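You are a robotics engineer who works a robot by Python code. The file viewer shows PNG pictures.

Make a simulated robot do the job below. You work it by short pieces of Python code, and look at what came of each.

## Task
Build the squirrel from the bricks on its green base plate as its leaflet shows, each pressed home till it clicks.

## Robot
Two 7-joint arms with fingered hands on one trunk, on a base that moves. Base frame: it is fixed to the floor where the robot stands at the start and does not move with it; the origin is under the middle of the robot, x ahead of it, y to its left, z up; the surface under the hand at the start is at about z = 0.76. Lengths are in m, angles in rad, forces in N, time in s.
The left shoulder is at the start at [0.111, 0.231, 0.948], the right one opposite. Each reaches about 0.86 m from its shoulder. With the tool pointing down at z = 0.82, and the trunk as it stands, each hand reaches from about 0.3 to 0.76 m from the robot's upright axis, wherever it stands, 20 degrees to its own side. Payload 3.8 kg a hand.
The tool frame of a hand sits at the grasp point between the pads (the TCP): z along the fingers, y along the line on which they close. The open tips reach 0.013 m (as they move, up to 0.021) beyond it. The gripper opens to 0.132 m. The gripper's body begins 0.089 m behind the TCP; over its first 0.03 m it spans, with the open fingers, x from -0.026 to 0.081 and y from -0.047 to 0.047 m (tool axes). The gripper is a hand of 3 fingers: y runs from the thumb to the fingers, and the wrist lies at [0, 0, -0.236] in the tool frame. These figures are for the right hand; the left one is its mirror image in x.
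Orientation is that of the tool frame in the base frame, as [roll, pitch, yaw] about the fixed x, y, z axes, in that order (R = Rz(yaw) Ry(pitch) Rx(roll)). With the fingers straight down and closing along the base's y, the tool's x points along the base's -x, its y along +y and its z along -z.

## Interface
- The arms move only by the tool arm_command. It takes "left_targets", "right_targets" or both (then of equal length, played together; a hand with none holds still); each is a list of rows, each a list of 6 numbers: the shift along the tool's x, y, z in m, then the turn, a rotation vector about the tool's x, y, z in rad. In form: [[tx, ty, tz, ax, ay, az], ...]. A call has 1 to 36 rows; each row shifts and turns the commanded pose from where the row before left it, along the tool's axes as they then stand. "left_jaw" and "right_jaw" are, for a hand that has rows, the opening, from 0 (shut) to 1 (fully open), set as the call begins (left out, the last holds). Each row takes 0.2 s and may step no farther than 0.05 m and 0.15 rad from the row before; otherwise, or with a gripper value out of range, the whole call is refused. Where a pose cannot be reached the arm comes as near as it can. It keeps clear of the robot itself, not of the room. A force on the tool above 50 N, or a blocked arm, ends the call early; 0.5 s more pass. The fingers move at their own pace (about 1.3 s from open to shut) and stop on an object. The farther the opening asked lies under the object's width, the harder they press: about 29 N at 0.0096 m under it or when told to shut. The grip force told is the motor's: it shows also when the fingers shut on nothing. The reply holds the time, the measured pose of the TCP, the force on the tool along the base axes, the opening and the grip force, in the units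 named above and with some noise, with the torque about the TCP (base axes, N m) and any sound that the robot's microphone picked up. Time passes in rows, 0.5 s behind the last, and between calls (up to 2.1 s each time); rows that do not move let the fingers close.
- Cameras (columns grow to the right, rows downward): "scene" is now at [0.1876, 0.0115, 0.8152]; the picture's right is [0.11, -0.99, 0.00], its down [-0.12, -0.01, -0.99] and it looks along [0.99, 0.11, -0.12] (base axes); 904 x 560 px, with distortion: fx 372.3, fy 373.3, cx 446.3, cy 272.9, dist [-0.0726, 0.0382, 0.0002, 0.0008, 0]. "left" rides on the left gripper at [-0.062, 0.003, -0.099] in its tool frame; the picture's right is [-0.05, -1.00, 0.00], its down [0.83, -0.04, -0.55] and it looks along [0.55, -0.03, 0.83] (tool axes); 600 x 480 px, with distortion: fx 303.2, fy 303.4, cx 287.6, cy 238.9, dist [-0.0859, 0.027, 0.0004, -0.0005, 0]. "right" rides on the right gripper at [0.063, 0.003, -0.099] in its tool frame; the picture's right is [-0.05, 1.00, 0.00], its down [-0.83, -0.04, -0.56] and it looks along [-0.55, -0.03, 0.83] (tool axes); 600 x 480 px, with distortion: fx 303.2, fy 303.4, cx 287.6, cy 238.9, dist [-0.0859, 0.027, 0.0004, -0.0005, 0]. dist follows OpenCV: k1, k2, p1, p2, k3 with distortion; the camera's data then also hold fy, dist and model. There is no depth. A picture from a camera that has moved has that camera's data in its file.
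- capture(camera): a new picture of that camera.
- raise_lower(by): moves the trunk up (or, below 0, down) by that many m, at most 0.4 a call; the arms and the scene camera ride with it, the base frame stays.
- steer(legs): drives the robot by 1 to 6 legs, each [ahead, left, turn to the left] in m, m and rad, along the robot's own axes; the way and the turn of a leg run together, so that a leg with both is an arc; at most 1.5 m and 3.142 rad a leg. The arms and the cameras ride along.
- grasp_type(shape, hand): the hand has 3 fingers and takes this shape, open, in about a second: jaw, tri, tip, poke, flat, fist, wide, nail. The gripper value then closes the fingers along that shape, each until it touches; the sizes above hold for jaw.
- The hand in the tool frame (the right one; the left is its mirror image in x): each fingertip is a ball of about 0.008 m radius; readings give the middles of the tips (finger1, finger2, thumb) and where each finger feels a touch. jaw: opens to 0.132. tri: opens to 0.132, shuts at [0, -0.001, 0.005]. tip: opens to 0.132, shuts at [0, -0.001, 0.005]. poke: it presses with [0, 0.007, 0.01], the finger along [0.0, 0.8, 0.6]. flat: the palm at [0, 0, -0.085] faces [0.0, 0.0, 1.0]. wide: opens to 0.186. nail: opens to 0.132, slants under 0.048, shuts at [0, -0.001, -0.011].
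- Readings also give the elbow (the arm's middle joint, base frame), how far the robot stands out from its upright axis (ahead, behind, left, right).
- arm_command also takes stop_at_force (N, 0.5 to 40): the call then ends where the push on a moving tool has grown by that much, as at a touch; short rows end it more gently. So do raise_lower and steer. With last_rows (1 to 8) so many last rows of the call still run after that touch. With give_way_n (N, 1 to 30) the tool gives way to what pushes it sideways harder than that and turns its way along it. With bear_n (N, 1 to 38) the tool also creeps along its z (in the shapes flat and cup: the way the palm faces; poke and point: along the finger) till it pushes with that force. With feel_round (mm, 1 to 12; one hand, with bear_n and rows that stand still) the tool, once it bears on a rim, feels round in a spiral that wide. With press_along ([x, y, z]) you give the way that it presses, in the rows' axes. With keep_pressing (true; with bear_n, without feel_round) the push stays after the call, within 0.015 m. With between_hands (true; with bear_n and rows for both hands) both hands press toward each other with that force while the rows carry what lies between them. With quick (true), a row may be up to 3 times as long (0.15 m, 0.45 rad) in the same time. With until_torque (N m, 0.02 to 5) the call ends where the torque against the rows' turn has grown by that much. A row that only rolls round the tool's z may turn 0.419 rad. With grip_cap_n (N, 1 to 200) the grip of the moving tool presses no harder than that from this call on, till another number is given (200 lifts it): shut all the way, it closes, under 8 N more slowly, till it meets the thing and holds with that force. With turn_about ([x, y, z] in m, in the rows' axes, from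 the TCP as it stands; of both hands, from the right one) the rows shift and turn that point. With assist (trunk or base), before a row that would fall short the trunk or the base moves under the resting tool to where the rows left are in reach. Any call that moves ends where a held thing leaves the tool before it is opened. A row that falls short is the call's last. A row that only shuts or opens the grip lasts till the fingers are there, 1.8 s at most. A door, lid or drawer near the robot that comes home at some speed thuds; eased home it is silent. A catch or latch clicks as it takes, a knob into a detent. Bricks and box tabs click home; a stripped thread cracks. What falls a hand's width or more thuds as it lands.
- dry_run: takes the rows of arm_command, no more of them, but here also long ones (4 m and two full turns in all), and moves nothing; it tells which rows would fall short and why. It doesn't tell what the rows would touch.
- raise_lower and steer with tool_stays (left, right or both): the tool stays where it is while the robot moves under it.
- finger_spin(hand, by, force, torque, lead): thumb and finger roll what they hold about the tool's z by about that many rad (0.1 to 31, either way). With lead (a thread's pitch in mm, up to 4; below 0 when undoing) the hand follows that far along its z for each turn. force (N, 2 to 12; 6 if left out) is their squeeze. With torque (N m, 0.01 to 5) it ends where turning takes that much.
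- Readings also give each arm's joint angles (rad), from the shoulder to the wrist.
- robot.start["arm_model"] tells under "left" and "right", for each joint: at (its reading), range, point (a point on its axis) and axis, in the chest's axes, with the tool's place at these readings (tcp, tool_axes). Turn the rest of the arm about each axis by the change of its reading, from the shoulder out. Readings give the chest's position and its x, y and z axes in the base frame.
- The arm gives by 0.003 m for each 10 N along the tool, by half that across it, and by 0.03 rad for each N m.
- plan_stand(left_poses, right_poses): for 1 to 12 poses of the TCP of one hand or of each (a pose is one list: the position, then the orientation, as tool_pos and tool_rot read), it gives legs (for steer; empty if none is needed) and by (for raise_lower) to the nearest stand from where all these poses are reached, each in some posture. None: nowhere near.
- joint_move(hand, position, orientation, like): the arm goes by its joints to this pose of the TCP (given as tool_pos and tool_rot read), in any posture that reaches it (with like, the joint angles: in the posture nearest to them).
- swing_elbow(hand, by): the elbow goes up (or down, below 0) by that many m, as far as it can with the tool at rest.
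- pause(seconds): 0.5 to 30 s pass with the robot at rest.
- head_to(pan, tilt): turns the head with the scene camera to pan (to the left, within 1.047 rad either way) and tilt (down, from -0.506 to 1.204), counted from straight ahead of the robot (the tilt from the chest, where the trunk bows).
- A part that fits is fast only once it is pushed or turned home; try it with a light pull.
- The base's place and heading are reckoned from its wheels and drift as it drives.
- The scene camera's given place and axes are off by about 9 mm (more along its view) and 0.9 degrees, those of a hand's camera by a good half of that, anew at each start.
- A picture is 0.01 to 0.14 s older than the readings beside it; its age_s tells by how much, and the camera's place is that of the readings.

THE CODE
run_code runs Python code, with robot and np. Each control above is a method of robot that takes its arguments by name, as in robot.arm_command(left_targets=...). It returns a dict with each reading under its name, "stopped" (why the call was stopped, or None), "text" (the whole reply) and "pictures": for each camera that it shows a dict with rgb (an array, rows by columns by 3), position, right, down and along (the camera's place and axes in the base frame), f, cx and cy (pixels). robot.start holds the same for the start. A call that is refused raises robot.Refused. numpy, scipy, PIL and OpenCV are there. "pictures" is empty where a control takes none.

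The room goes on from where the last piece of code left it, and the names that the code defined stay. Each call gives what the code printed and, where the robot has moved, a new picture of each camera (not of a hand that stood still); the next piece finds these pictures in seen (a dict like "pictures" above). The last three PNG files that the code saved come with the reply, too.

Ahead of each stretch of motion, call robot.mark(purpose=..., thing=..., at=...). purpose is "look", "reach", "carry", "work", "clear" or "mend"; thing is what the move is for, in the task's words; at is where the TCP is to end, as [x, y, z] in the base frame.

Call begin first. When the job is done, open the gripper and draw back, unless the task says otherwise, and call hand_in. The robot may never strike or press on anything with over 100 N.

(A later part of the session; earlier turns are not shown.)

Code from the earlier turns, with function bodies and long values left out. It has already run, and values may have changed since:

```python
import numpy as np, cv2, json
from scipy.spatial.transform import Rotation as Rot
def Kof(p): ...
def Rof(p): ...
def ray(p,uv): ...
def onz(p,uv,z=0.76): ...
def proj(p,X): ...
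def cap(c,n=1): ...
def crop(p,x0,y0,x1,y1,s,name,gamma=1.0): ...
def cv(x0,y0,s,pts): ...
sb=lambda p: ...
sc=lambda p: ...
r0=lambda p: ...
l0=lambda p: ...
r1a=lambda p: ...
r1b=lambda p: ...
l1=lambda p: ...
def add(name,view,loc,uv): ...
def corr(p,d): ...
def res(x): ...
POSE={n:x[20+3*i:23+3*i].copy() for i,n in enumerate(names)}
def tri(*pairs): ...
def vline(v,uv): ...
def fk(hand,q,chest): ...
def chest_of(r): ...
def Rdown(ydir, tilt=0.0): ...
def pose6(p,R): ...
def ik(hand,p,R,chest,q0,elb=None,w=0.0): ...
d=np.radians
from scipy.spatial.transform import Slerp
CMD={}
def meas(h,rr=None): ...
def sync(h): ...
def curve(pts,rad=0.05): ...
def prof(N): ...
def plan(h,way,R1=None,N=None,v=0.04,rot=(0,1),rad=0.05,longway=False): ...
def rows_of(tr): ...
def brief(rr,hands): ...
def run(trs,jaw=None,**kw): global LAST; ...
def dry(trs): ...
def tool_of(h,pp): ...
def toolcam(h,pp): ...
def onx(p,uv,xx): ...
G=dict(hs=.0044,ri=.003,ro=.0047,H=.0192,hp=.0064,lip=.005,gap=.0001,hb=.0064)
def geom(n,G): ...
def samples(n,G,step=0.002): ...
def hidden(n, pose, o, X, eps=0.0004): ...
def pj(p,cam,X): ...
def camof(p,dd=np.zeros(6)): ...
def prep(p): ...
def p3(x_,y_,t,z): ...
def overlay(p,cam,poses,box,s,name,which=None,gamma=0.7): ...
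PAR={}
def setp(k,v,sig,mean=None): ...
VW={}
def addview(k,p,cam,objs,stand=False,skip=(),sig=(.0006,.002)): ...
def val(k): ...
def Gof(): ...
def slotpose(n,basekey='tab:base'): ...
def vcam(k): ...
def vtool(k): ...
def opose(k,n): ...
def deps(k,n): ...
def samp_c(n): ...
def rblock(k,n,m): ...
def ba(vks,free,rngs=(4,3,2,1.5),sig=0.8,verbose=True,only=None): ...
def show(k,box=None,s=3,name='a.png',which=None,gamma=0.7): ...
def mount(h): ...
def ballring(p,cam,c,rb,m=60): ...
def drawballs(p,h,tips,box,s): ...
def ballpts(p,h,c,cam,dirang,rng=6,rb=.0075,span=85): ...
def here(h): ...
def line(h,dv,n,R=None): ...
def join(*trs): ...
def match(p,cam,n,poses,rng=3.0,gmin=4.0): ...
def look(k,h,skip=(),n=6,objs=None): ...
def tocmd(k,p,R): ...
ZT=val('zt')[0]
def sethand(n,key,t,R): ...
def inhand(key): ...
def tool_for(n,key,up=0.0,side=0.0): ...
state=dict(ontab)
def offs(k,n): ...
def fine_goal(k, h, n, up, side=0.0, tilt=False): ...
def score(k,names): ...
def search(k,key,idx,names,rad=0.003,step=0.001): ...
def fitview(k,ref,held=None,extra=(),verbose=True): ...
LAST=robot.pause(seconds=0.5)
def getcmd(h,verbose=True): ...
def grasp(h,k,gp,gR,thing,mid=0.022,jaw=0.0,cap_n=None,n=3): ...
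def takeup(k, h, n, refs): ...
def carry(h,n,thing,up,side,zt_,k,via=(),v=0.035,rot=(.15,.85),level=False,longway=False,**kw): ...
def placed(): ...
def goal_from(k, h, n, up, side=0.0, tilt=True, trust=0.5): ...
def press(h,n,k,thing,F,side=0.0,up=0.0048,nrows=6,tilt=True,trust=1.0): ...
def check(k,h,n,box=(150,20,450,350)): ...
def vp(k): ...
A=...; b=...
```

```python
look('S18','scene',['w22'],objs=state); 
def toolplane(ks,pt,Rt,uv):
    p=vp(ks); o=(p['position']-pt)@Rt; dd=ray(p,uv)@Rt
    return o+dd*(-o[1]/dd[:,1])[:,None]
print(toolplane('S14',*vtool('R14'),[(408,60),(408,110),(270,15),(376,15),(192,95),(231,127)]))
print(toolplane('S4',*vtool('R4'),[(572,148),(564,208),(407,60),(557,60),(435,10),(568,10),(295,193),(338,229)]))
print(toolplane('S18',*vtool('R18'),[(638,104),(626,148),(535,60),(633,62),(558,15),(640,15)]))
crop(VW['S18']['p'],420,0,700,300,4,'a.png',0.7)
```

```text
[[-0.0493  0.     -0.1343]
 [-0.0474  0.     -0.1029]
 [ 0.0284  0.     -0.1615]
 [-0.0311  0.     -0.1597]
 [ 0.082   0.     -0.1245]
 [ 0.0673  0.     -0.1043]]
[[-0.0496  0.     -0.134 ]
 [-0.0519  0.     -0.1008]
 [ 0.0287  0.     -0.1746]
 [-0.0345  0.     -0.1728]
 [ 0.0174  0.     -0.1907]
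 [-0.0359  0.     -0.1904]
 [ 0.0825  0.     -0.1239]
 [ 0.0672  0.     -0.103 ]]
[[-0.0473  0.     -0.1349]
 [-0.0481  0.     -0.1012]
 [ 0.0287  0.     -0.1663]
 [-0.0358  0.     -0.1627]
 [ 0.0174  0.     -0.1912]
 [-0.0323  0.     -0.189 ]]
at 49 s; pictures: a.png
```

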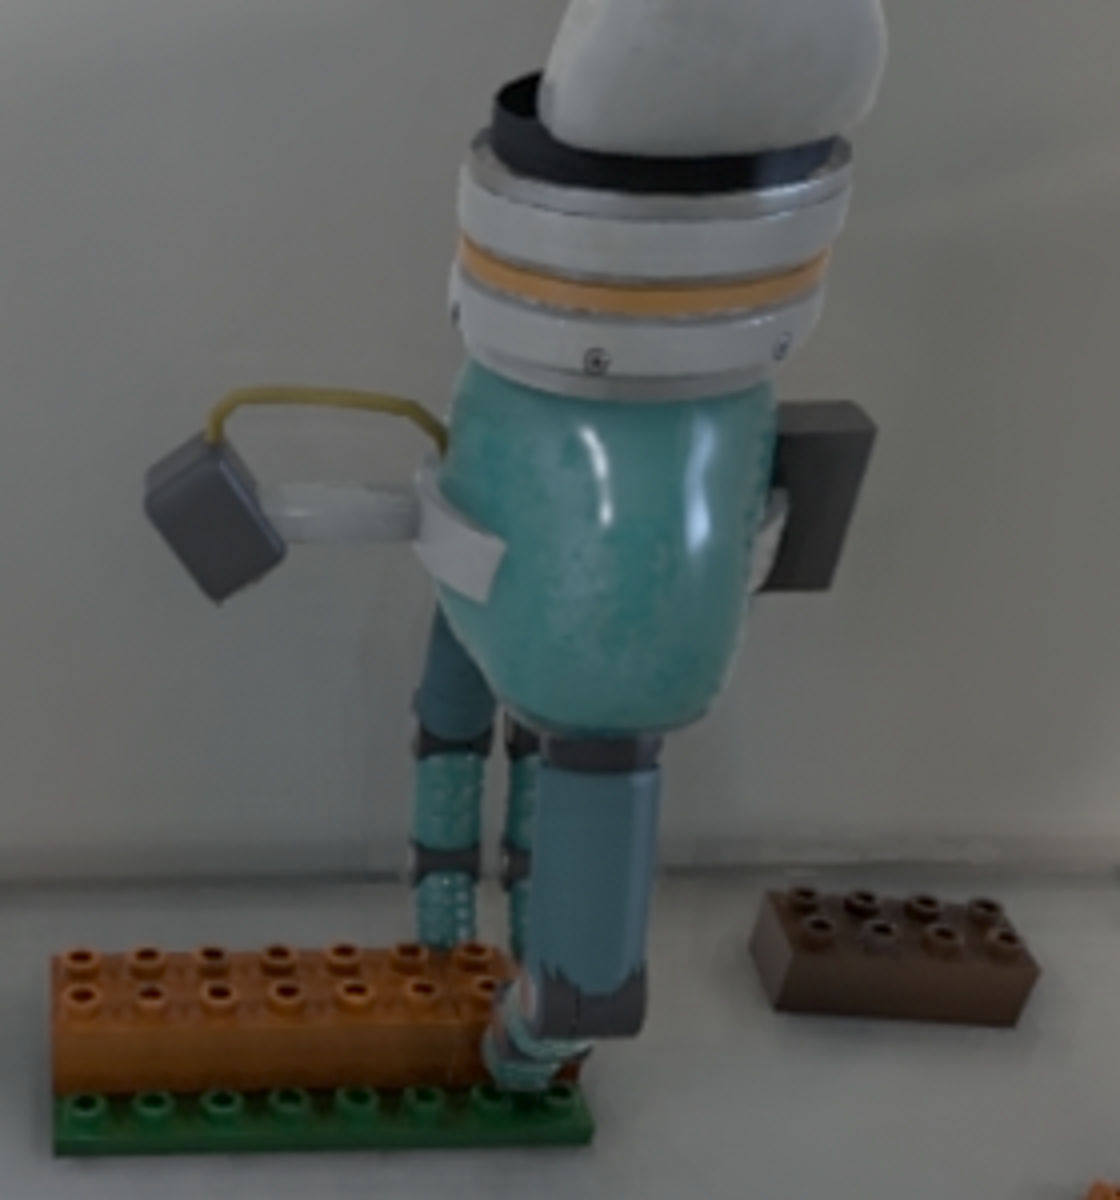

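```python
def spheres(h,op):
    yt=op/2+0.009; yd=yt+0.012-0.14*max(op-0.051,0); yk=0.055+0.17*(op-0.051)
    S=[(sx_,yt,0.005,.009) for sx_ in(.012,-.012)]+[(0,-yt,.004,.009)]+[(sx_,yd,-.022,.012) for sx_ in(.012,-.012)]+[(0,-yd,-.025,.013)]
    S+=[(sx_,yk,-.054,.014) for sx_ in(.012,-.012)]+[(0,-yk-.002,-.056,.016),(0,.02,-.115,.028),(0,-.02,-.115,.028)]
    S+=[(-.046,a,b,.002) for a in(.018,-.018) for b in(-.1,-.135)]+[(.066,0,-.113,.02),(.04,0,-.115,.012),(0,0,-.17,.035),(0,0,-.236,.05)]
    S=np.array(S)
    if h=='left': S[:,0]*=-1
    return S
STICKS=[(np.array([.4849,-.0347]),.839),(np.array([.664,-.338]),.840)]
def clearance(h,tr,op,verbose=True):
    S=spheres(h,op); w=[];rw=[];sk=[]
    dense=[]
    for a,b in zip(tr[:-1],tr[1:]):
        sl=Slerp([0,1],Rot.from_matrix([a[1],b[1]]))
        dense+=[(a[0]+(b[0]-a[0])*t,sl(t).as_matrix()) for t in(0,.33,.67)]
    for p,R in dense+[tr[-1]]:
        W=S[:,:3]@R.T+p
        w.append(np.min(0.8105+0.053*W[:,1]-W[:,0]-S[:,3])); rw.append(np.min(W[:,1]+0.528+0.058*W[:,0]-S[:,3]))
        sk.append(min(np.min(np.hypot(np.linalg.norm(W[:,:2]-c,axis=1),np.maximum(W[:,2]-z,0))-S[:,3]-.003) for c,z in STICKS))
    out=np.array([min(w),min(rw),min(sk)])
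    if verbose: print('clear mm: back wall %.0f right wall %.0f sticks %.0f'%tuple(out*1000),'rows',len(tr)-1)
    return out
def unload(h,thing,extra=0.0005):
    p=getcmd(h); CMD[h]=(np.r_[CMD[h][0][:2],p[2]],CMD[h][1]); z=meas(h)[0][2]+extra
    robot.mark(purpose="clear", thing=thing, at=[float(v) for v in np.r_[CMD[h][0][:2],z+0.03]])
    return run({h:plan(h,[np.r_[CMD[h][0][:2],z]],N=1)})
def letgo(h,n,op,lift=0.03):
    p0=CMD[h][0]
    rr=run({h:join(line(h,[0,0,0],1),plan(h,[p0+[0,0,lift]],N=3))},jaw={h:op}); state[n]='mod:base'
unload('right',"orange 2x2 slope")
letgo('right','os22',0.044,0.032)
qx,qy,qt=val('tab:b24'); gR=Rdown(qt,d(-5)); gp=np.array([qx,qy,0.815])
p0=CMD['right'][0]
tr=plan('right',[[0.70,-0.17,0.835],[0.705,-0.235,0.835],gp],gR,v=0.03,rot=(0,.75),rad=0.03); tr+=[tr[-1]]
c=clearance('right',tr,0.078)
robot.mark(purpose="reach", thing="brown 2x4 brick", at=[float(qx),float(qy),0.78])
if c.min()>0.01:
    rr=run({'right':tr},jaw={'right':0.078})
    look('R19','right',objs=state); look('S19','scene',['w22'],objs=state)
    M=fitview('R19',['b24']); show('R19',None,2)
```

```text
aim right [ 0.7108 -0.1293  0.7774] - tracked mm [  0.8  -1.  -14.6]
t 49.8 stopped: None | chest [0.219, -0.0007, 1.1598] robot [0.2143, 0.0004, -0.004] out [0.555, 0.28, 0.623, 0.431]
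  right [ 0.7107 -0.1289  0.787 ] d_cmd mm [ 0.7 -0.6  0.4] deg [ 0.22  0.08 -0.09] F [-0.3, -0.1, -0.8] T [-0.03, 0.02, 0.0] open 0.0273 grip 29.0
   q [1.574, 0.794, -1.588, 1.648, 1.325, -1.211, 1.379] elbow [0.5597, -0.3601, 1.1381] tips [[0.0125, 0.0225, 0.0051], [-0.0124, 0.0186, 0.0042], [-0.0005, -0.0199, 0.0014]]
  >> right_touch: [[0.0113, 0.0168, 0.0049], [-0.0103, 0.0169, 0.013], [0.0002, -0.0131, 0.0026]]
  >> right joints allow a turn about the tool's z of: [2.269, -4.363]
t 51.8 stopped: None | chest [0.219, -0.0006, 1.16] robot [0.2143, 0.0004, -0.004] out [0.56, 0.28, 0.623, 0.435]
  right [ 0.7114 -0.1287  0.8171] d_cmd mm [ 1.4 -0.4 -1.5] deg [0.24 0.25 0.13] F [0.9, -0.7, 0.3] T [0.01, 0.0, -0.02] open 0.0446 grip 0.0
   q [1.613, 0.824, -1.557, 1.684, 1.368, -1.258, 1.375] elbow [0.5552, -0.363, 1.1509] tips [[0.0123, 0.0299, 0.0047], [-0.0114, 0.0305, 0.0043], [0.0001, -0.0309, 0.0041]]
  >> right joints allow a turn about the tool's z of: [1.571, -4.363]
clear mm: back wall 20 right wall 249 sticks 46 rows 18
t 55.5 stopped: None | chest [0.2187, -0.0007, 1.1603] robot [0.2143, 0.0004, -0.004] out [0.56, 0.28, 0.623, 0.509]
  right [ 0.7364 -0.2456  0.8153] d_cmd mm [ 0.8 -0.4  0.3] deg [ 0.24  0.14 -0.02] F [-0.1, -0.7, 0.0] T [0.01, 0.05, 0.01] open 0.0764 grip 0.0
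   q [1.576, 1.07, -1.606, 1.62, 1.503, -1.117, -0.445] elbow [0.5197, -0.4379, 1.1712] tips [[0.0118, 0.0466, 0.0044], [-0.0123, 0.0474, 0.005], [0.0004, -0.0476, 0.0042]]
  >> right joints allow a turn about the tool's z of: [3.491, -2.443]
R19 b24:307,0.26
   vision-cmd mm [-0.55  0.68  0.56] deg [0.32 0.06 0.01]
at 56 s; pictures: scene, right, a.png
```

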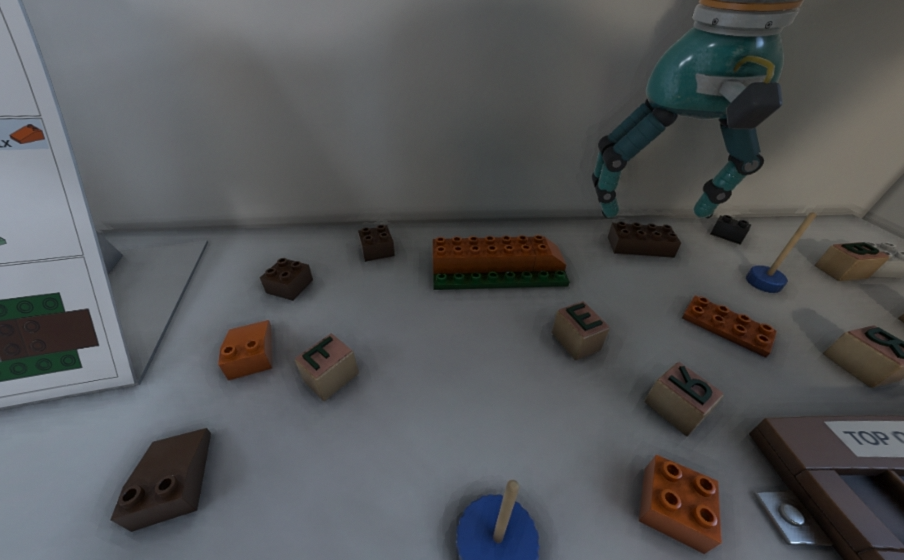

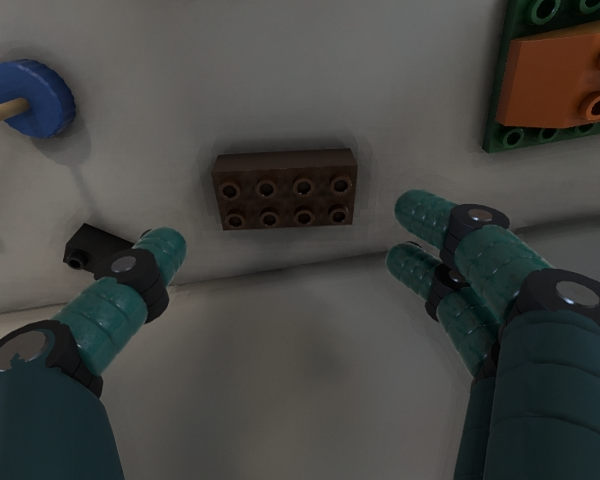

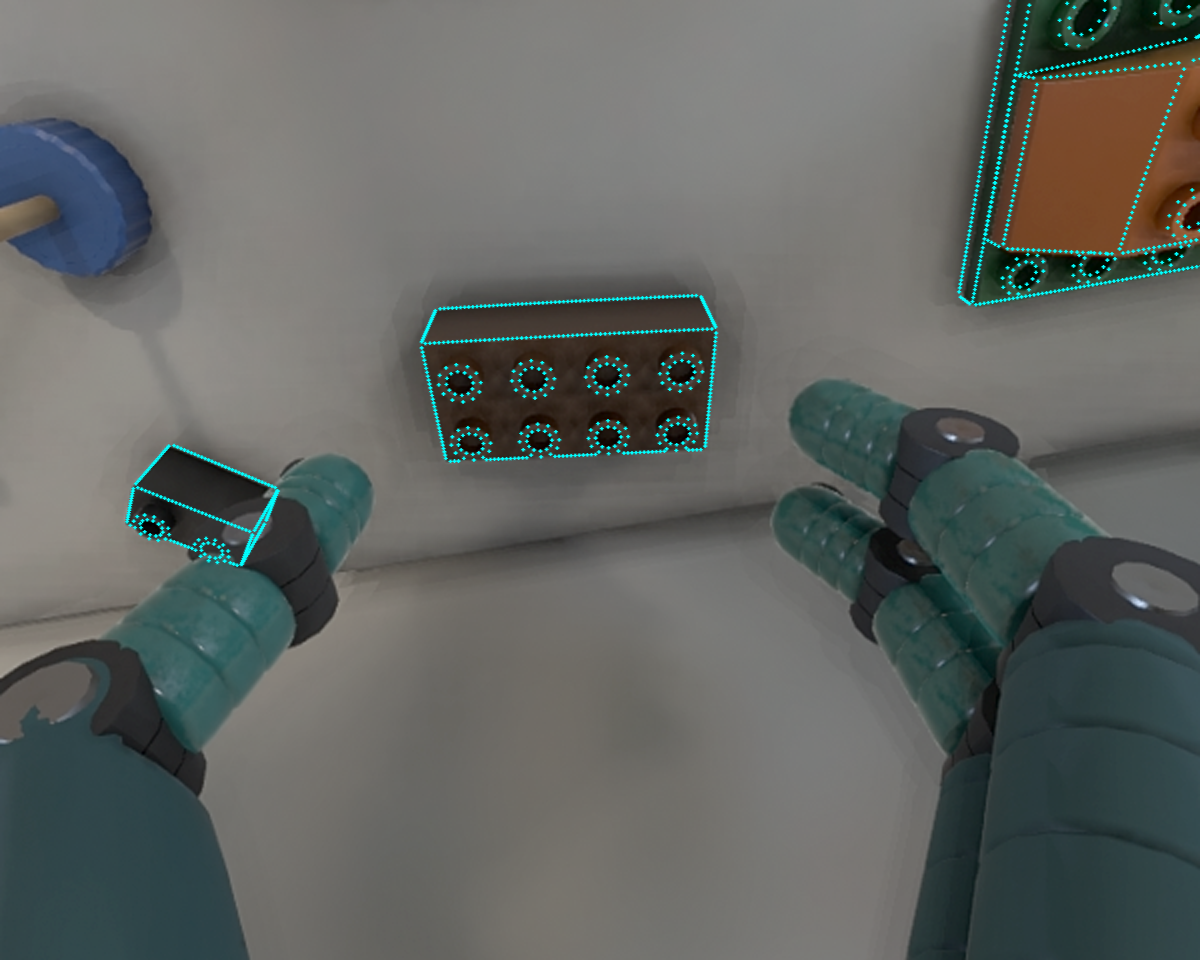

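```python
def fitbase(ks,kh=None,rad=0.003):
    others=[n for n,key in VW[ks]['objs'].items() if key.startswith('tab:') and n not in('base','w22')]
    if len(others)>=2: ba([ks],['v:'+ks],rngs=(3,2,1.5),only=others,verbose=False)
    b0=val('tab:base').copy(); PAR['tab:base'][1][:]=b0
    search(ks,'tab:base',(0,1),placed(),rad)
    M=ba([ks]+([kh] if kh else []),['tab:base'],rngs=(3,2,1.5),only=placed(),verbose=False)
    print('base',val('tab:base'),'moved',((val('tab:base')-b0)*1000).round(1),' '.join('%s/%s:%d,%.2f'%(k,n,len(m['w']),np.median(abs(rblock(k,n,m)))) for k,n,m in M))
fitbase('S19','R19')
gR=Rdown(qt,d(-5))
if grasp('right','R19',np.array([qx,qy,ZT+0.0142])-gR@[0,0.001,0.0047],gR,"brown 2x4 brick"):
    takeup('R20','right','b24',['base','os22','k12']); show('R20',(120,100,480,350),3.5,'b.png')
    t,R=inhand('hand:b24')
    if abs(t[0])<.005 and abs(t[1])<.006 and 0.014<t[2]<0.023:
        carry('right','b24',"brown 2x4 brick",0.011,0.0,0.832,'R21')
        M=fitview('R21',placed(),'b24'); show('R21',(60,60,540,350),3)
```

```text
base [ 0.7157 -0.0815  1.5128] moved [0.5 0.7 7.3] S19/o26:274,0.38 S19/os22:108,0.52 S19/base:244,0.38 R19/os22:79,0.72 R19/base:145,0.56
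t 57.6 stopped: None | chest [0.2191, -0.0007, 1.1599] robot [0.2143, 0.0004, -0.004] out [0.559, 0.28, 0.623, 0.502]
  right [ 0.7362 -0.247   0.7795] d_cmd mm [ 0.7 -0.3 -0.1] deg [0.04 0.26 0.06] F [0.3, 0.3, -0.2] T [0.04, -0.05, 0.0] open 0.0764 grip 0.1
   q [1.539, 1.028, -1.648, 1.573, 1.468, -1.056, -0.436] elbow [0.5241, -0.4274, 1.1531] tips [[0.0118, 0.0466, 0.0044], [-0.0123, 0.0474, 0.005], [0.0004, -0.0476, 0.0042]]
  >> right joints allow a turn about the tool's z of: [3.491, -2.443]
t 59.4 stopped: None | chest [0.2191, -0.0007, 1.1599] robot [0.2143, 0.0004, -0.004] out [0.559, 0.28, 0.623, 0.502]
  right [ 0.7362 -0.2471  0.7797] d_cmd mm [ 0.7 -0.4  0.1] deg [0.04 0.26 0.06] F [-0.2, 0.4, -0.8] T [-0.01, 0.0, -0.03] open 0.0572 grip 28.7
   q [1.539, 1.028, -1.648, 1.573, 1.468, -1.058, -0.436] elbow [0.5241, -0.4274, 1.1531] tips [[0.0118, 0.0374, 0.0047], [-0.0116, 0.0375, 0.005], [0.0005, -0.0374, 0.0049]]
  >> left_mean force: [-0.01, -0.12, 0.1]
  >> right_mean force: [-0.12, 0.07, 0.07]
  >> right_touch: [[0.0122, 0.031, 0.0045], [-0.0103, 0.0324, 0.0049], [-0.001, -0.0325, 0.004]]
  >> right joints allow a turn about the tool's z of: [3.491, -2.443]
R20 k12:47,0.24 os22:26,0.22 base:75,0.42
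   vision-cmd mm [-0.67 -0.51 -0.35] deg [ 0.21  0.09 -0.  ]
   in hand [ 0.92 -0.01 18.1 ] [-175.53   -0.57   90.7 ] [(262, np.float64(0.26))]
12 [ 0.717  -0.0497  0.8158] [179.4845   4.4751 177.3812]
t 61.9 stopped: None | chest [0.2189, -0.0007, 1.1601] robot [0.2143, 0.0004, -0.004] out [0.535, 0.28, 0.623, 0.377]
  right [ 0.7175 -0.052   0.8142] d_cmd mm [ 0.5 -2.3 -1.6] deg [ 0.31 -0.12 -0.08] F [0.9, 0.1, -0.4] T [0.0, 0.04, 0.01] open 0.0572 grip 28.5
   q [1.676, 0.649, -1.592, 1.529, 1.473, -1.19, -0.265] elbow [0.5781, -0.3065, 1.1518] tips [[0.0118, 0.0374, 0.0047], [-0.0116, 0.0375, 0.005], [0.0005, -0.0374, 0.0049]]
  >> right_touch: [[0.0119, 0.032, 0.005], [-0.0109, 0.0321, 0.0053], [0.0002, -0.0324, 0.004]]
  >> right joints allow a turn about the tool's z of: [3.316, -2.618]
R21 o26:180,0.43 b24:254,0.29 os22:140,0.31 base:333,0.32
   vision-cmd mm [-1.08 -0.27 -1.03] deg [ 0.3  -0.14  0.09]
   in hand [ 1.02 -0.06 18.04] [-175.2    -0.62   90.78]
R21 b24 off (u,v,z) mm [-0.28  1.13 10.02] deg [ 0.21 -0.26  0.  ]
at 62 s; pictures: scene, right, b.png, a.png
```

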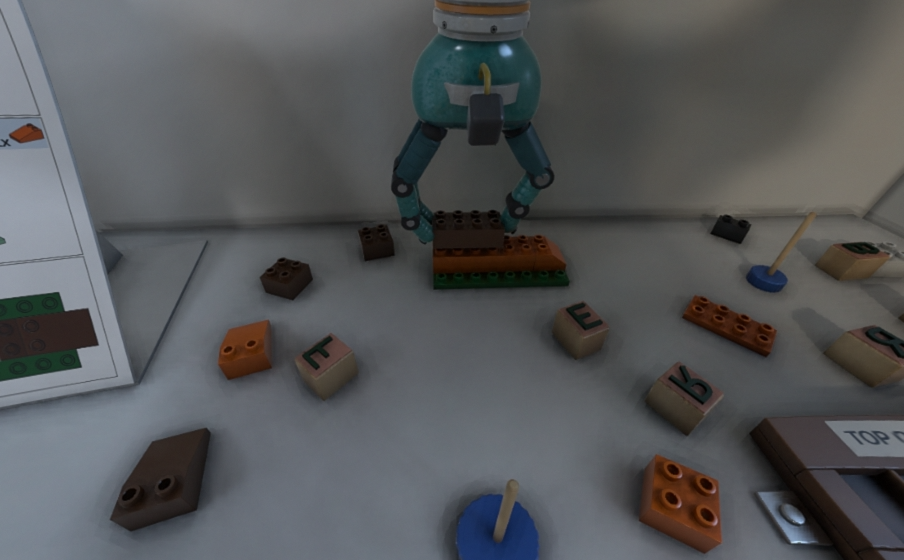

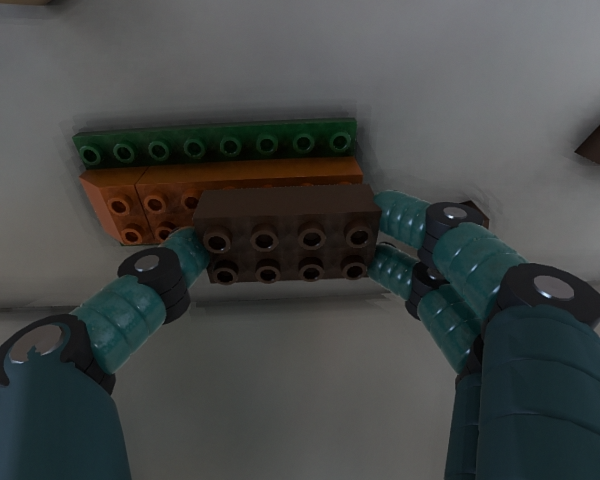

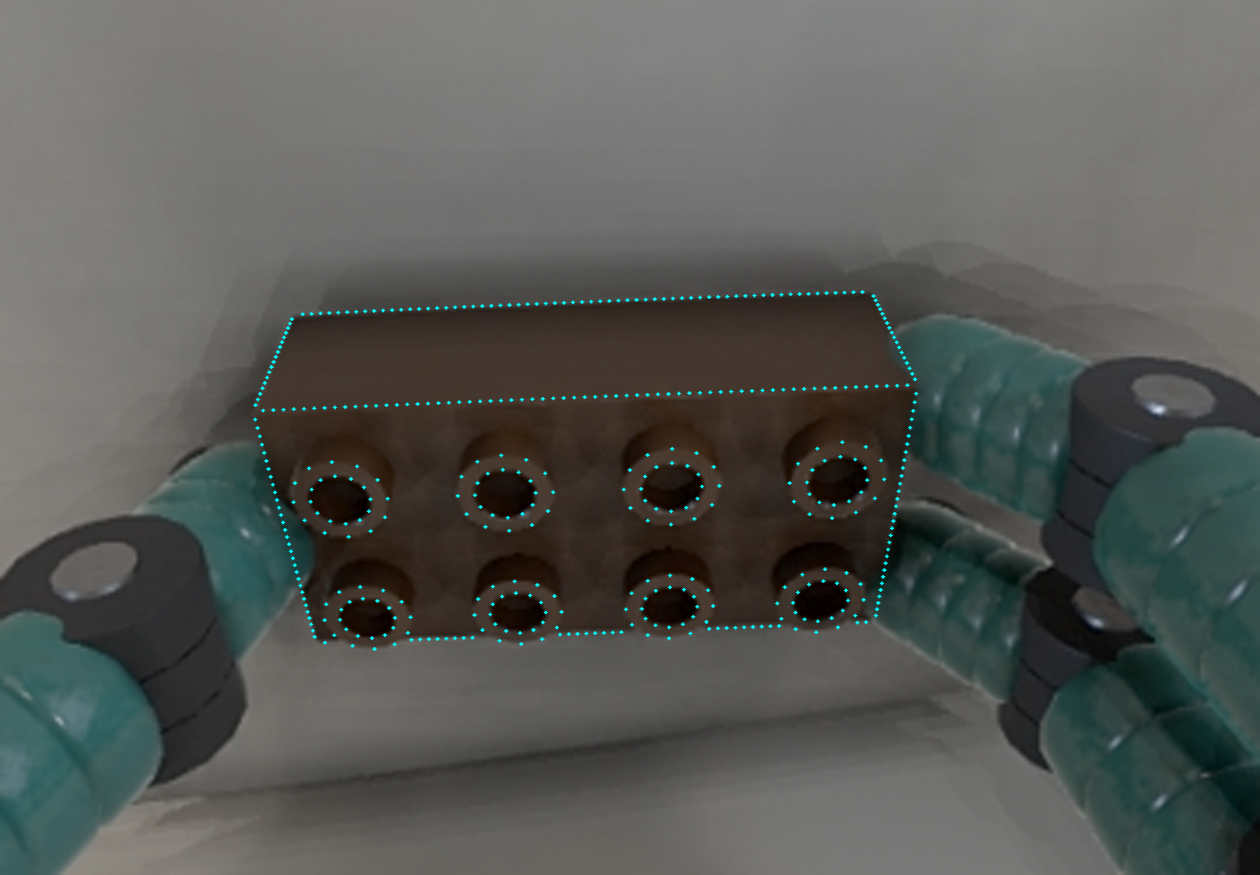

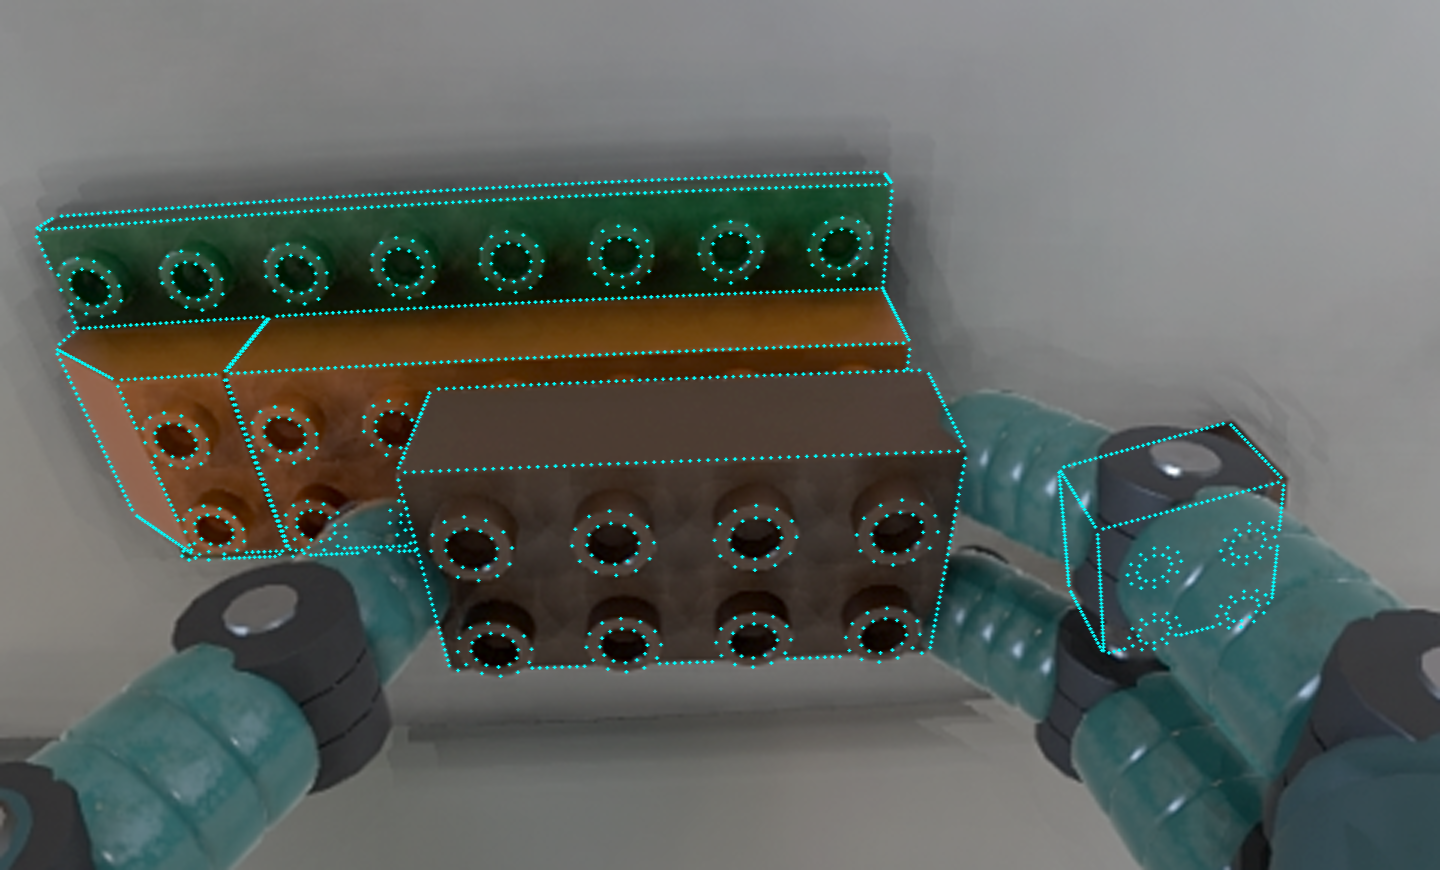

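```python
def freeze(keys,name,init=None):
    setp('tab:'+name,val('tab:base') if init is None else init,[.02,.02,.3])
    for k in keys:
        for n,key in VW[k]['objs'].items():
            if key=='tab:base': VW[k]['objs'][n]='tab:'+name
            if key=='mod:base': VW[k]['objs'][n]='mod:'+name
freeze(['R14','S14','R15','R16','R17','R18','S18'],'base1',[0.7152,-0.0822,1.5055])
look('S21','scene',['w22','b24'],objs=dict(state,b24='free:tmp')); t,R=opose('R21','b24'); setp('free:tmp',np.r_[t,Rot.from_matrix(R).as_rotvec()],[.003]*3+[.02]*3)
for k in('R16','R17'): VW[k]['skip']={'os22','w22'}
VW['R19']['skip']={'w22','k12'}; VW['R21']['skip']={'w22','b22b'}; VW['R14']['skip']={'w22','b22b','o22'}
use=['S3','R3','R5','S14','R14','R16','R17','S19','R19','R21','S21','R0','R1','R2','L0','L1','L3','S1']
free=['v:'+k for k in use]+['cal:right','cal:left','cal:scene','G','stand','tab:base','tab:base0','tab:base1','hand:b24']+['tab:'+n for n in POSE if n!='base']
PAR['G'][2][:]=[.001,.001,.001,.00002,.00005,.002,.0003,.001]; PAR['G'][1][:]=val('G')
M=ba(use,free,rngs=(2,1.5),verbose=False)
print({k:round(v*1000,2) for k,v in Gof().items()}, mount('right')[0], mount('left')[0])
print(' '.join('%s/%s:%d,%.2f'%(k,n,len(m['w']),np.median(abs(rblock(k,n,m)))) for k,n,m in M if k in('R21','R19','R17','R16','S19')))
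for k in free:
    if k[:3] in('tab','cal'): print(k,(val(k)*1000).round(1))
M=fitview('R21',placed(),'b24')
```

```text
{'hs': np.float64(4.33), 'ri': np.float64(2.97), 'ro': np.float64(4.6), 'H': np.float64(19.19), 'hp': np.float64(6.48), 'lip': np.float64(7.14), 'gap': np.float64(0.24), 'hb': np.float64(6.39)} [ 0.0633  0.0027 -0.0918] [-0.0642  0.0017 -0.1001]
R16/o26:256,0.23 R16/op24:244,0.20 R16/b24:292,0.22 R16/k12:84,0.19 R16/base:345,0.30 R17/o26:238,0.24 R17/op24:279,0.16 R17/b24:292,0.24 R17/k12:84,0.16 R17/base:268,0.28 S19/o26:277,0.31 S19/o22:202,0.20 S19/op24:217,0.30 S19/b24:214,0.21 S19/k12:79,0.19 S19/os23:172,0.21 S19/bs23:156,0.23 S19/os22:109,0.29 S19/b22a:114,0.23 S19/b22b:140,0.22 S19/base:248,0.23 R19/b24:307,0.26 R19/os22:87,0.31 R19/base:149,0.31 R21/o26:179,0.32 R21/b24:255,0.26 R21/os22:140,0.34 R21/b22a:8,0.15 R21/base:333,0.27
cal:right [-0.8 -4.9  5.4  8.6  6.1  1.3]
cal:left [ 1.9 -1.1 -1.4 -8.3 -2.7 -7.1]
cal:scene [-8.1  6.7 21.9 -3.8 -4.6 -2.7]
tab:base [ 715.5  -81.9 1511.7]
tab:base0 [ 715.7  -81.  1508.5]
tab:base1 [ 715.1  -82.2 1506.2]
tab:o26 [ 592.8  -33.8 1680.3]
tab:o22 [ 491.7 -136.8  986.5]
tab:op24 [ 616.3 -260.9  723.1]
tab:b24 [ 735.5 -245.2 1355.6]
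tab:k12 [ 746.  -357.3 -823.1]
tab:w22 [ 680.3 -462.8 1493. ]
tab:os23 [629.5 132.5 272.1]
tab:bs23 [535.7 148.9 212. ]
tab:os22 [  691.8    43.4 -1347.3]
tab:b22a [ 706.5  118.9 1135.5]
tab:b22b [ 756.6   38.2 1798.3]
tab:t22 [472.7 390.7 411.3]
R21 o26:179,0.33 b24:255,0.25 os22:140,0.35 base:333,0.27
   vision-cmd mm [-0.81 -0.77 -1.55] deg [ 0.31 -0.15 -0.04]
   in hand [ 1.36  0.05 17.28] [-175.08   -0.62   90.69]
R21 b24 off (u,v,z) mm [-0.29  1.17 10.07] deg [ 0.32 -0.27  0.03]
at 62 s; pictures: none, as the robot has not moved
```

```python
PAR['G'][0][:]=[.00435,.00297,.0046,.0192,.0064,.0071,.0002,.0064]; G.update(Gof())
def lower(h,n,k,k2,up=0.0056,side=0.0,trust=0.6,N=2):
    gp,gR=goal_from(k,h,n,up,side,True,trust)
    tr=plan(h,[gp],gR,N=N); tr+=[tr[-1]]
    rr=run({h:tr}); look(k2,h,objs=state); M=fitview(k2,placed(),n)
def press(h,n,k,thing,F,side=0.0,up=0.0048,nrows=6,tol=0.0005):
    gp,gR=goal_from(k,h,n,up,side,True,1.0); e=gp-CMD[h][0]
    robot.mark(purpose="work", thing=thing, at=[float(v) for v in gp-[0,0,up]])
    if np.linalg.norm(e[:2])>0.0025: print('too far off, not pressing'); return False
    if np.linalg.norm(e[:2])>tol:
        rr=run({h:plan(h,[gp],gR,N=1)}); tr=line(h,[0,0,0],nrows)
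    else:
        tr=plan(h,[np.r_[gp[:2],CMD[h][0][2]]],gR,N=1); tr+=[tr[-1]]*(nrows-1)
    rr=run({h:tr},bear_n=F,press_along=[float(v) for v in gR.T@[0,0,-1.]])
    return 'click' in rr['text']
lower('right','b24','R21','R22')
ok=press('right','b24','R22',"brown 2x4 brick",30,nrows=8)
check('R23','right','b24',(100,80,500,330))
```

```text
t 62.8 stopped: None | chest [0.219, -0.0008, 1.16] robot [0.2143, 0.0004, -0.004] out [0.537, 0.28, 0.623, 0.374]
  right [ 0.7188 -0.0508  0.8113] d_cmd mm [ 1.  -1.1  0.5] deg [ 0.09  0.32 -0.1 ] F [0.2, -1.1, -0.6] T [-0.03, 0.01, 0.02] open 0.0572 grip 28.7
   q [1.672, 0.634, -1.595, 1.506, 1.471, -1.192, -0.271] elbow [0.5791, -0.303, 1.149] tips [[0.0118, 0.0374, 0.0047], [-0.0116, 0.0375, 0.005], [0.0005, -0.0374, 0.0049]]
  >> right_touch: [[0.012, 0.0327, 0.0058], [-0.0112, 0.0313, 0.0049], [0.0002, -0.0327, 0.0043]]
  >> right joints allow a turn about the tool's z of: [3.316, -2.618]
R22 o26:186,0.46 b24:255,0.27 os22:137,0.32 base:334,0.28
   vision-cmd mm [ 0.62 -0.04 -0.54] deg [ 0.11  0.19 -0.1 ]
   in hand [ 1.32  0.03 17.34] [-175.12   -0.67   90.69]
R22 b24 off (u,v,z) mm [ 0.4  -1.03  5.94] deg [ 0.28  0.26 -0.06]
t 63.3 stopped: None | chest [0.2189, -0.0008, 1.16] robot [0.2143, 0.0004, -0.004] out [0.534, 0.28, 0.623, 0.377]
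  right [ 0.7187 -0.0513  0.8086] d_cmd mm [ 2.  -1.2 -1. ] deg [ 0.33  0.02 -0.11] F [0.1, 0.2, 1.1] T [-0.02, 0.0, 0.03] open 0.0572 grip 29.1
   q [1.669, 0.644, -1.597, 1.525, 1.456, -1.18, -0.257] elbow [0.5766, -0.3107, 1.1473] tips [[0.0118, 0.0374, 0.0047], [-0.0116, 0.0375, 0.005], [0.0005, -0.0374, 0.0049]]
  >> right_touch: [[0.0121, 0.0319, 0.0057], [-0.0113, 0.0319, 0.0046], [0.0004, -0.0316, 0.0042]]
  >> right joints allow a turn about the tool's z of: [3.316, -2.618]
t 65.1 stopped: None | chest [0.2174, 0.0002, 1.1615] robot [0.2143, 0.0004, -0.004] out [0.534, 0.28, 0.623, 0.375]
  right [ 0.7196 -0.0498  0.802 ] d_cmd mm [ 2.9  0.3 -7.6] deg [ 0.2  -0.43 -0.18] F [-4.4, -2.5, 29.8] T [-0.2, 0.0, -0.08] open 0.0575 grip 29.2
   q [1.653, 0.63, -1.599, 1.508, 1.438, -1.175, -0.258] elbow [0.5811, -0.3057, 1.1434] tips [[0.0118, 0.0374, 0.0047], [-0.0116, 0.0375, 0.005], [-0.0001, -0.0372, 0.0036]]
  >> left_mean force: [0.17, 0.11, -0.04]
  >> right_mean force: [-3.46, -2.55, 21.42]
  >> right_touch: [[0.0116, 0.0321, 0.0049], [-0.0113, 0.0319, 0.0037], [-0.0001, -0.0333, 0.0043]]
  >> right joints allow a turn about the tool's z of: [3.316, -2.618]
  >> heard: click
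R23 o26:172,0.51 b24:252,0.25 os22:127,0.36 base:322,0.30
   vision-cmd mm [-1.83  0.07  0.16] deg [ 0.1  -0.05 -0.06]
   in hand [ 1.54 -0.41 15.4 ] [-174.64   -1.     90.57]
R23 b24 off (u,v,z) mm [ 0.02 -0.28 -0.22] deg [-0.18  0.12 -0.06]
at 65 s; pictures: scene, right, a.png
```

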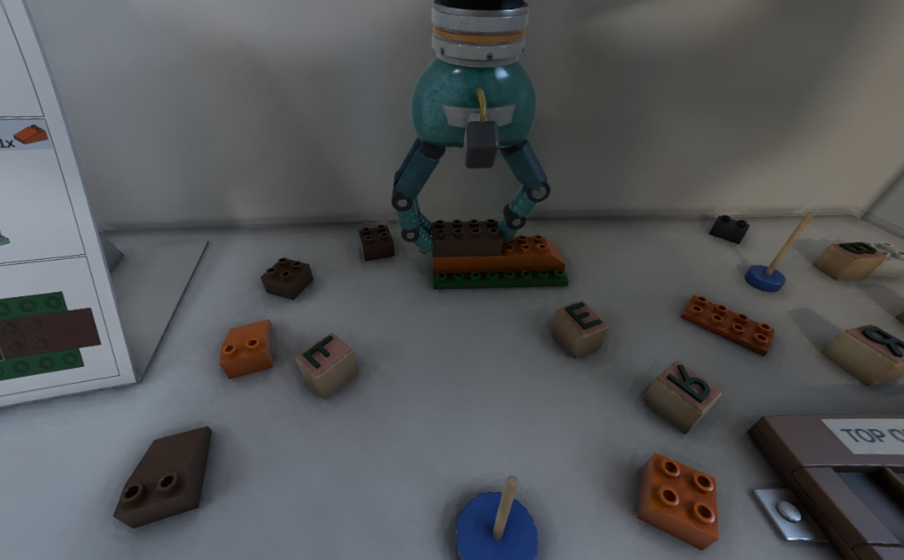

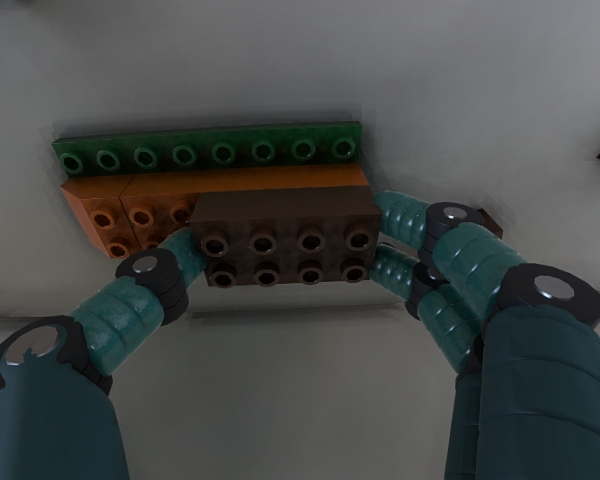

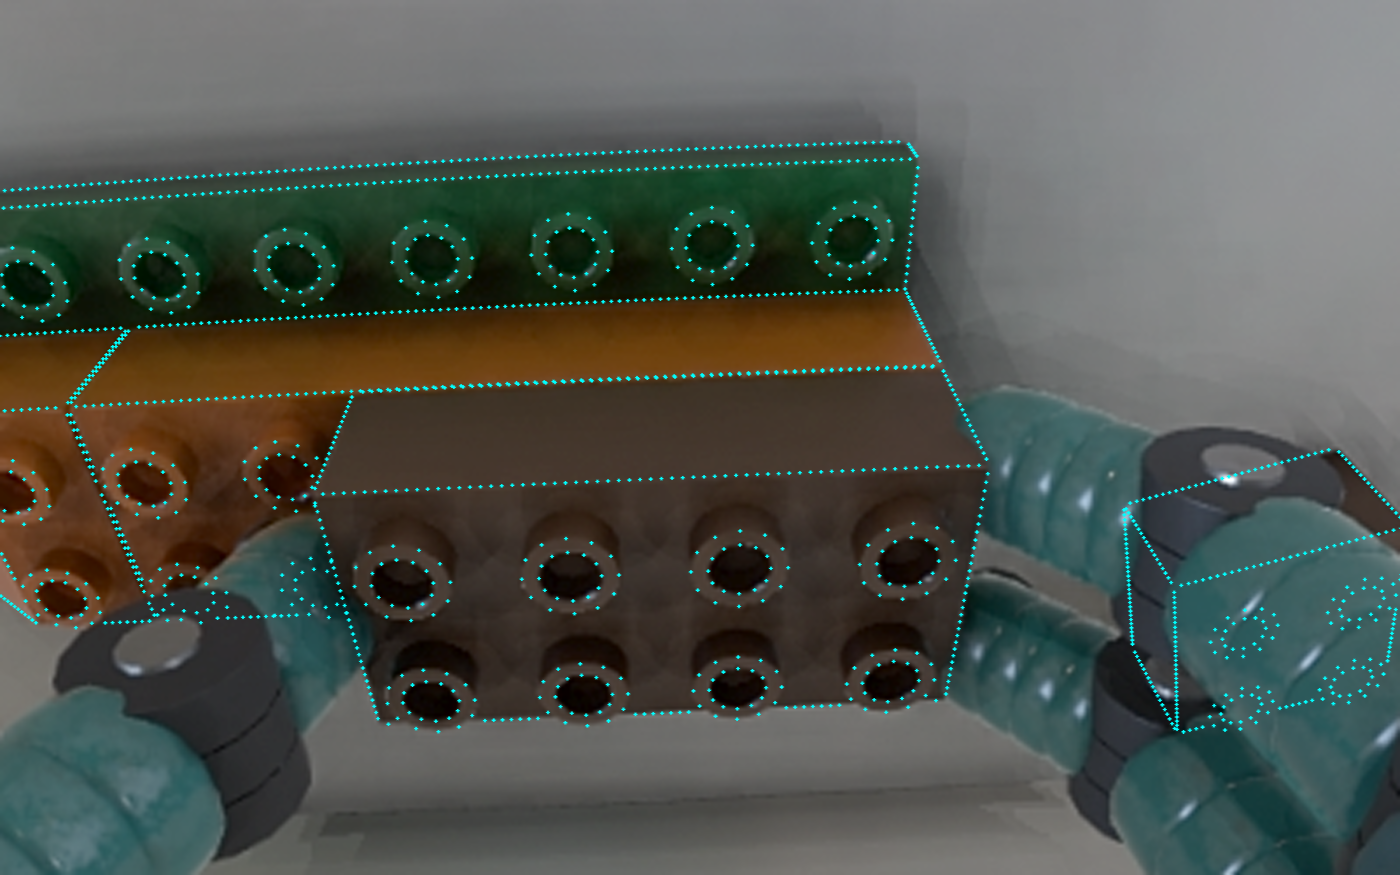

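```python
def onwall(k,uv,off=0.0):
    p=vp(k); dd=ray(p,uv); nn=np.array([0.058,1,0]); t=(-0.528+off-p['position']@nn)/(dd@nn); return p['position']+dd*t[:,None]
print('window corner',onwall('R1',cv(0,0,3,[(140,705),(0,815)])))
for off in(0,.03): print('sill',off,onwall('R1',cv(0,0,3,[(60,0),(300,690),(0,70),(250,650)]),off).ravel())
ch=chest_of(LAST); q0=np.array(LAST['right_joint angles'])
def swivels(hand,p,R,ch,q0):
    sh=fk(hand,q0,ch)[2][1]; wr=p-R[:,2]*0.236; ax=(wr-sh)/np.linalg.norm(wr-sh); up=np.array([0,0,1.])-ax*ax[2]; up/=np.linalg.norm(up); out=np.cross(ax,up)*(1 if hand=='right' else -1)
    for a in range(-75,91,15):
        tgt=(sh+wr)/2+0.2*(out*np.cos(d(a))+up*np.sin(d(a)))
        q,e1,e2,el,mg=ik(hand,p,R,ch,q0,tgt,5.0)
        print(a,q.round(2),round(e1,4),round(e2,3),el.round(3),'margin',round(mg,2),'wall',round(el[1]+0.528+0.058*el[0]-0.072,3))
wx,wy,wt=val('tab:w22')
for z in(0.78,0.85): print(z); swivels('right',np.array([wx,wy,z]),Rdown(wt-np.pi/2),ch,q0)
```

```text
window corner [[ 0.5035 -0.5572  0.956 ]
 [ 0.5017 -0.5571  1.035 ]]
sill 0 [ 0.2434 -0.5421  0.8428  0.56   -0.5605  0.8509  0.2689 -0.5436  0.8874  0.5194 -0.5581  0.8772]
sill 0.03 [ 0.25   -0.5125  0.8842  0.5368 -0.5291  0.8916  0.273  -0.5138  0.9246  0.5    -0.527   0.9153]
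0.78
-75 [ 0.66  0.51  0.39  1.44  0.32 -2.01 -0.17] 0.0001 0.0 [ 0.409 -0.385  0.916] margin 0.0 wall 0.095
-60 [ 0.62  0.64  0.23  1.44  0.53 -1.95 -0.02] 0.0 0.0 [ 0.397 -0.419  0.931] margin 0.06 wall 0.06
-45 [ 0.6   0.81  0.03  1.44  0.78 -1.83  0.13] 0.0 0.0 [ 0.387 -0.458  0.96 ] margin 0.18 wall 0.021
-30 [ 0.61  0.99 -0.2   1.44  1.01 -1.69  0.25] 0.0001 0.0 [ 0.383 -0.489  0.998] margin 0.32 wall -0.011
-15 [ 0.68  1.15 -0.46  1.44  1.21 -1.52  0.33] 0.0001 0.0 [ 0.386 -0.511  1.042] margin 0.49 wall -0.033
0 [ 0.83  1.29 -0.78  1.45  1.39 -1.34  0.38] 0.0001 0.0 [ 0.396 -0.522  1.089] margin 0.66 wall -0.043
15 [ 1.08  1.38 -1.19  1.46  1.56 -1.16  0.4 ] 0.0001 0.0 [ 0.412 -0.522  1.135] margin 0.85 wall -0.042
30 [ 1.4   1.41 -1.67  1.47  1.74 -0.98  0.39] 0.0001 0.0 [ 0.433 -0.511  1.177] margin 0.89 wall -0.03
45 [ 1.69  1.35 -2.13  1.46  1.95 -0.81  0.32] 0.0001 0.0 [ 0.457 -0.49   1.213] margin 0.43 wall -0.008
60 [ 1.9   1.24 -2.5   1.45  2.23 -0.66  0.19] 0.0001 0.0 [ 0.483 -0.461  1.241] margin 0.06 wall 0.023
75 [ 1.93  1.21 -2.57  1.45  2.3  -0.63  0.15] 0.0001 0.0 [ 0.488 -0.454  1.246] margin 0.0 wall 0.03
90 [ 1.92  1.21 -2.57  1.45  2.3  -0.63  0.15] 0.0002 0.0 [ 0.489 -0.454  1.246] margin 0.0 wall 0.03
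0.85
-75 [ 0.66  0.85  0.1   1.52  0.82 -2.01  0.16] 0.0003 0.001 [ 0.401 -0.464  0.979] margin 0.0 wall 0.015
-60 [ 0.66  0.85  0.1   1.52  0.82 -2.01  0.16] 0.0001 0.0 [ 0.401 -0.464  0.979] margin 0.0 wall 0.015
-45 [ 0.66  0.89  0.06  1.52  0.87 -1.98  0.19] 0.0 0.0 [ 0.398 -0.472  0.986] margin 0.03 wall 0.007
-30 [ 0.67  1.07 -0.16  1.52  1.1  -1.81  0.3 ] 0.0 0.0 [ 0.39  -0.503  1.028] margin 0.19 wall -0.024
-15 [ 0.74  1.24 -0.41  1.53  1.3  -1.63  0.38] 0.0 0.0 [ 0.387 -0.523  1.076] margin 0.37 wall -0.044
0 [ 0.91  1.39 -0.75  1.54  1.48 -1.44  0.41] 0.0 0.0 [ 0.392 -0.531  1.127] margin 0.56 wall -0.052
15 [ 1.22  1.49 -1.23  1.55  1.65 -1.26  0.41] 0.0 0.0 [ 0.403 -0.528  1.177] margin 0.75 wall -0.049
30 [ 1.63  1.5  -1.8   1.55  1.81 -1.07  0.38] 0.0 0.0 [ 0.419 -0.514  1.223] margin 0.76 wall -0.034
45 [ 1.96  1.42 -2.3   1.54  2.02 -0.9   0.3 ] 0.0 0.0 [ 0.44  -0.491  1.262] margin 0.26 wall -0.009
60 [ 2.11  1.33 -2.57  1.53  2.2  -0.78  0.21] 0.0 0.0 [ 0.457 -0.469  1.285] margin 0.0 wall 0.013
75 [ 2.11  1.33 -2.57  1.53  2.2  -0.78  0.21] 0.0001 0.0 [ 0.457 -0.469  1.285] margin 0.0 wall 0.014
90 [ 2.11  1.33 -2.57  1.53  2.2  -0.78  0.21] 0.0003 0.001 [ 0.457 -0.469  1.285] margin 0.0 wall 0.014
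at 65 s; pictures: none, as the robot has not moved
```

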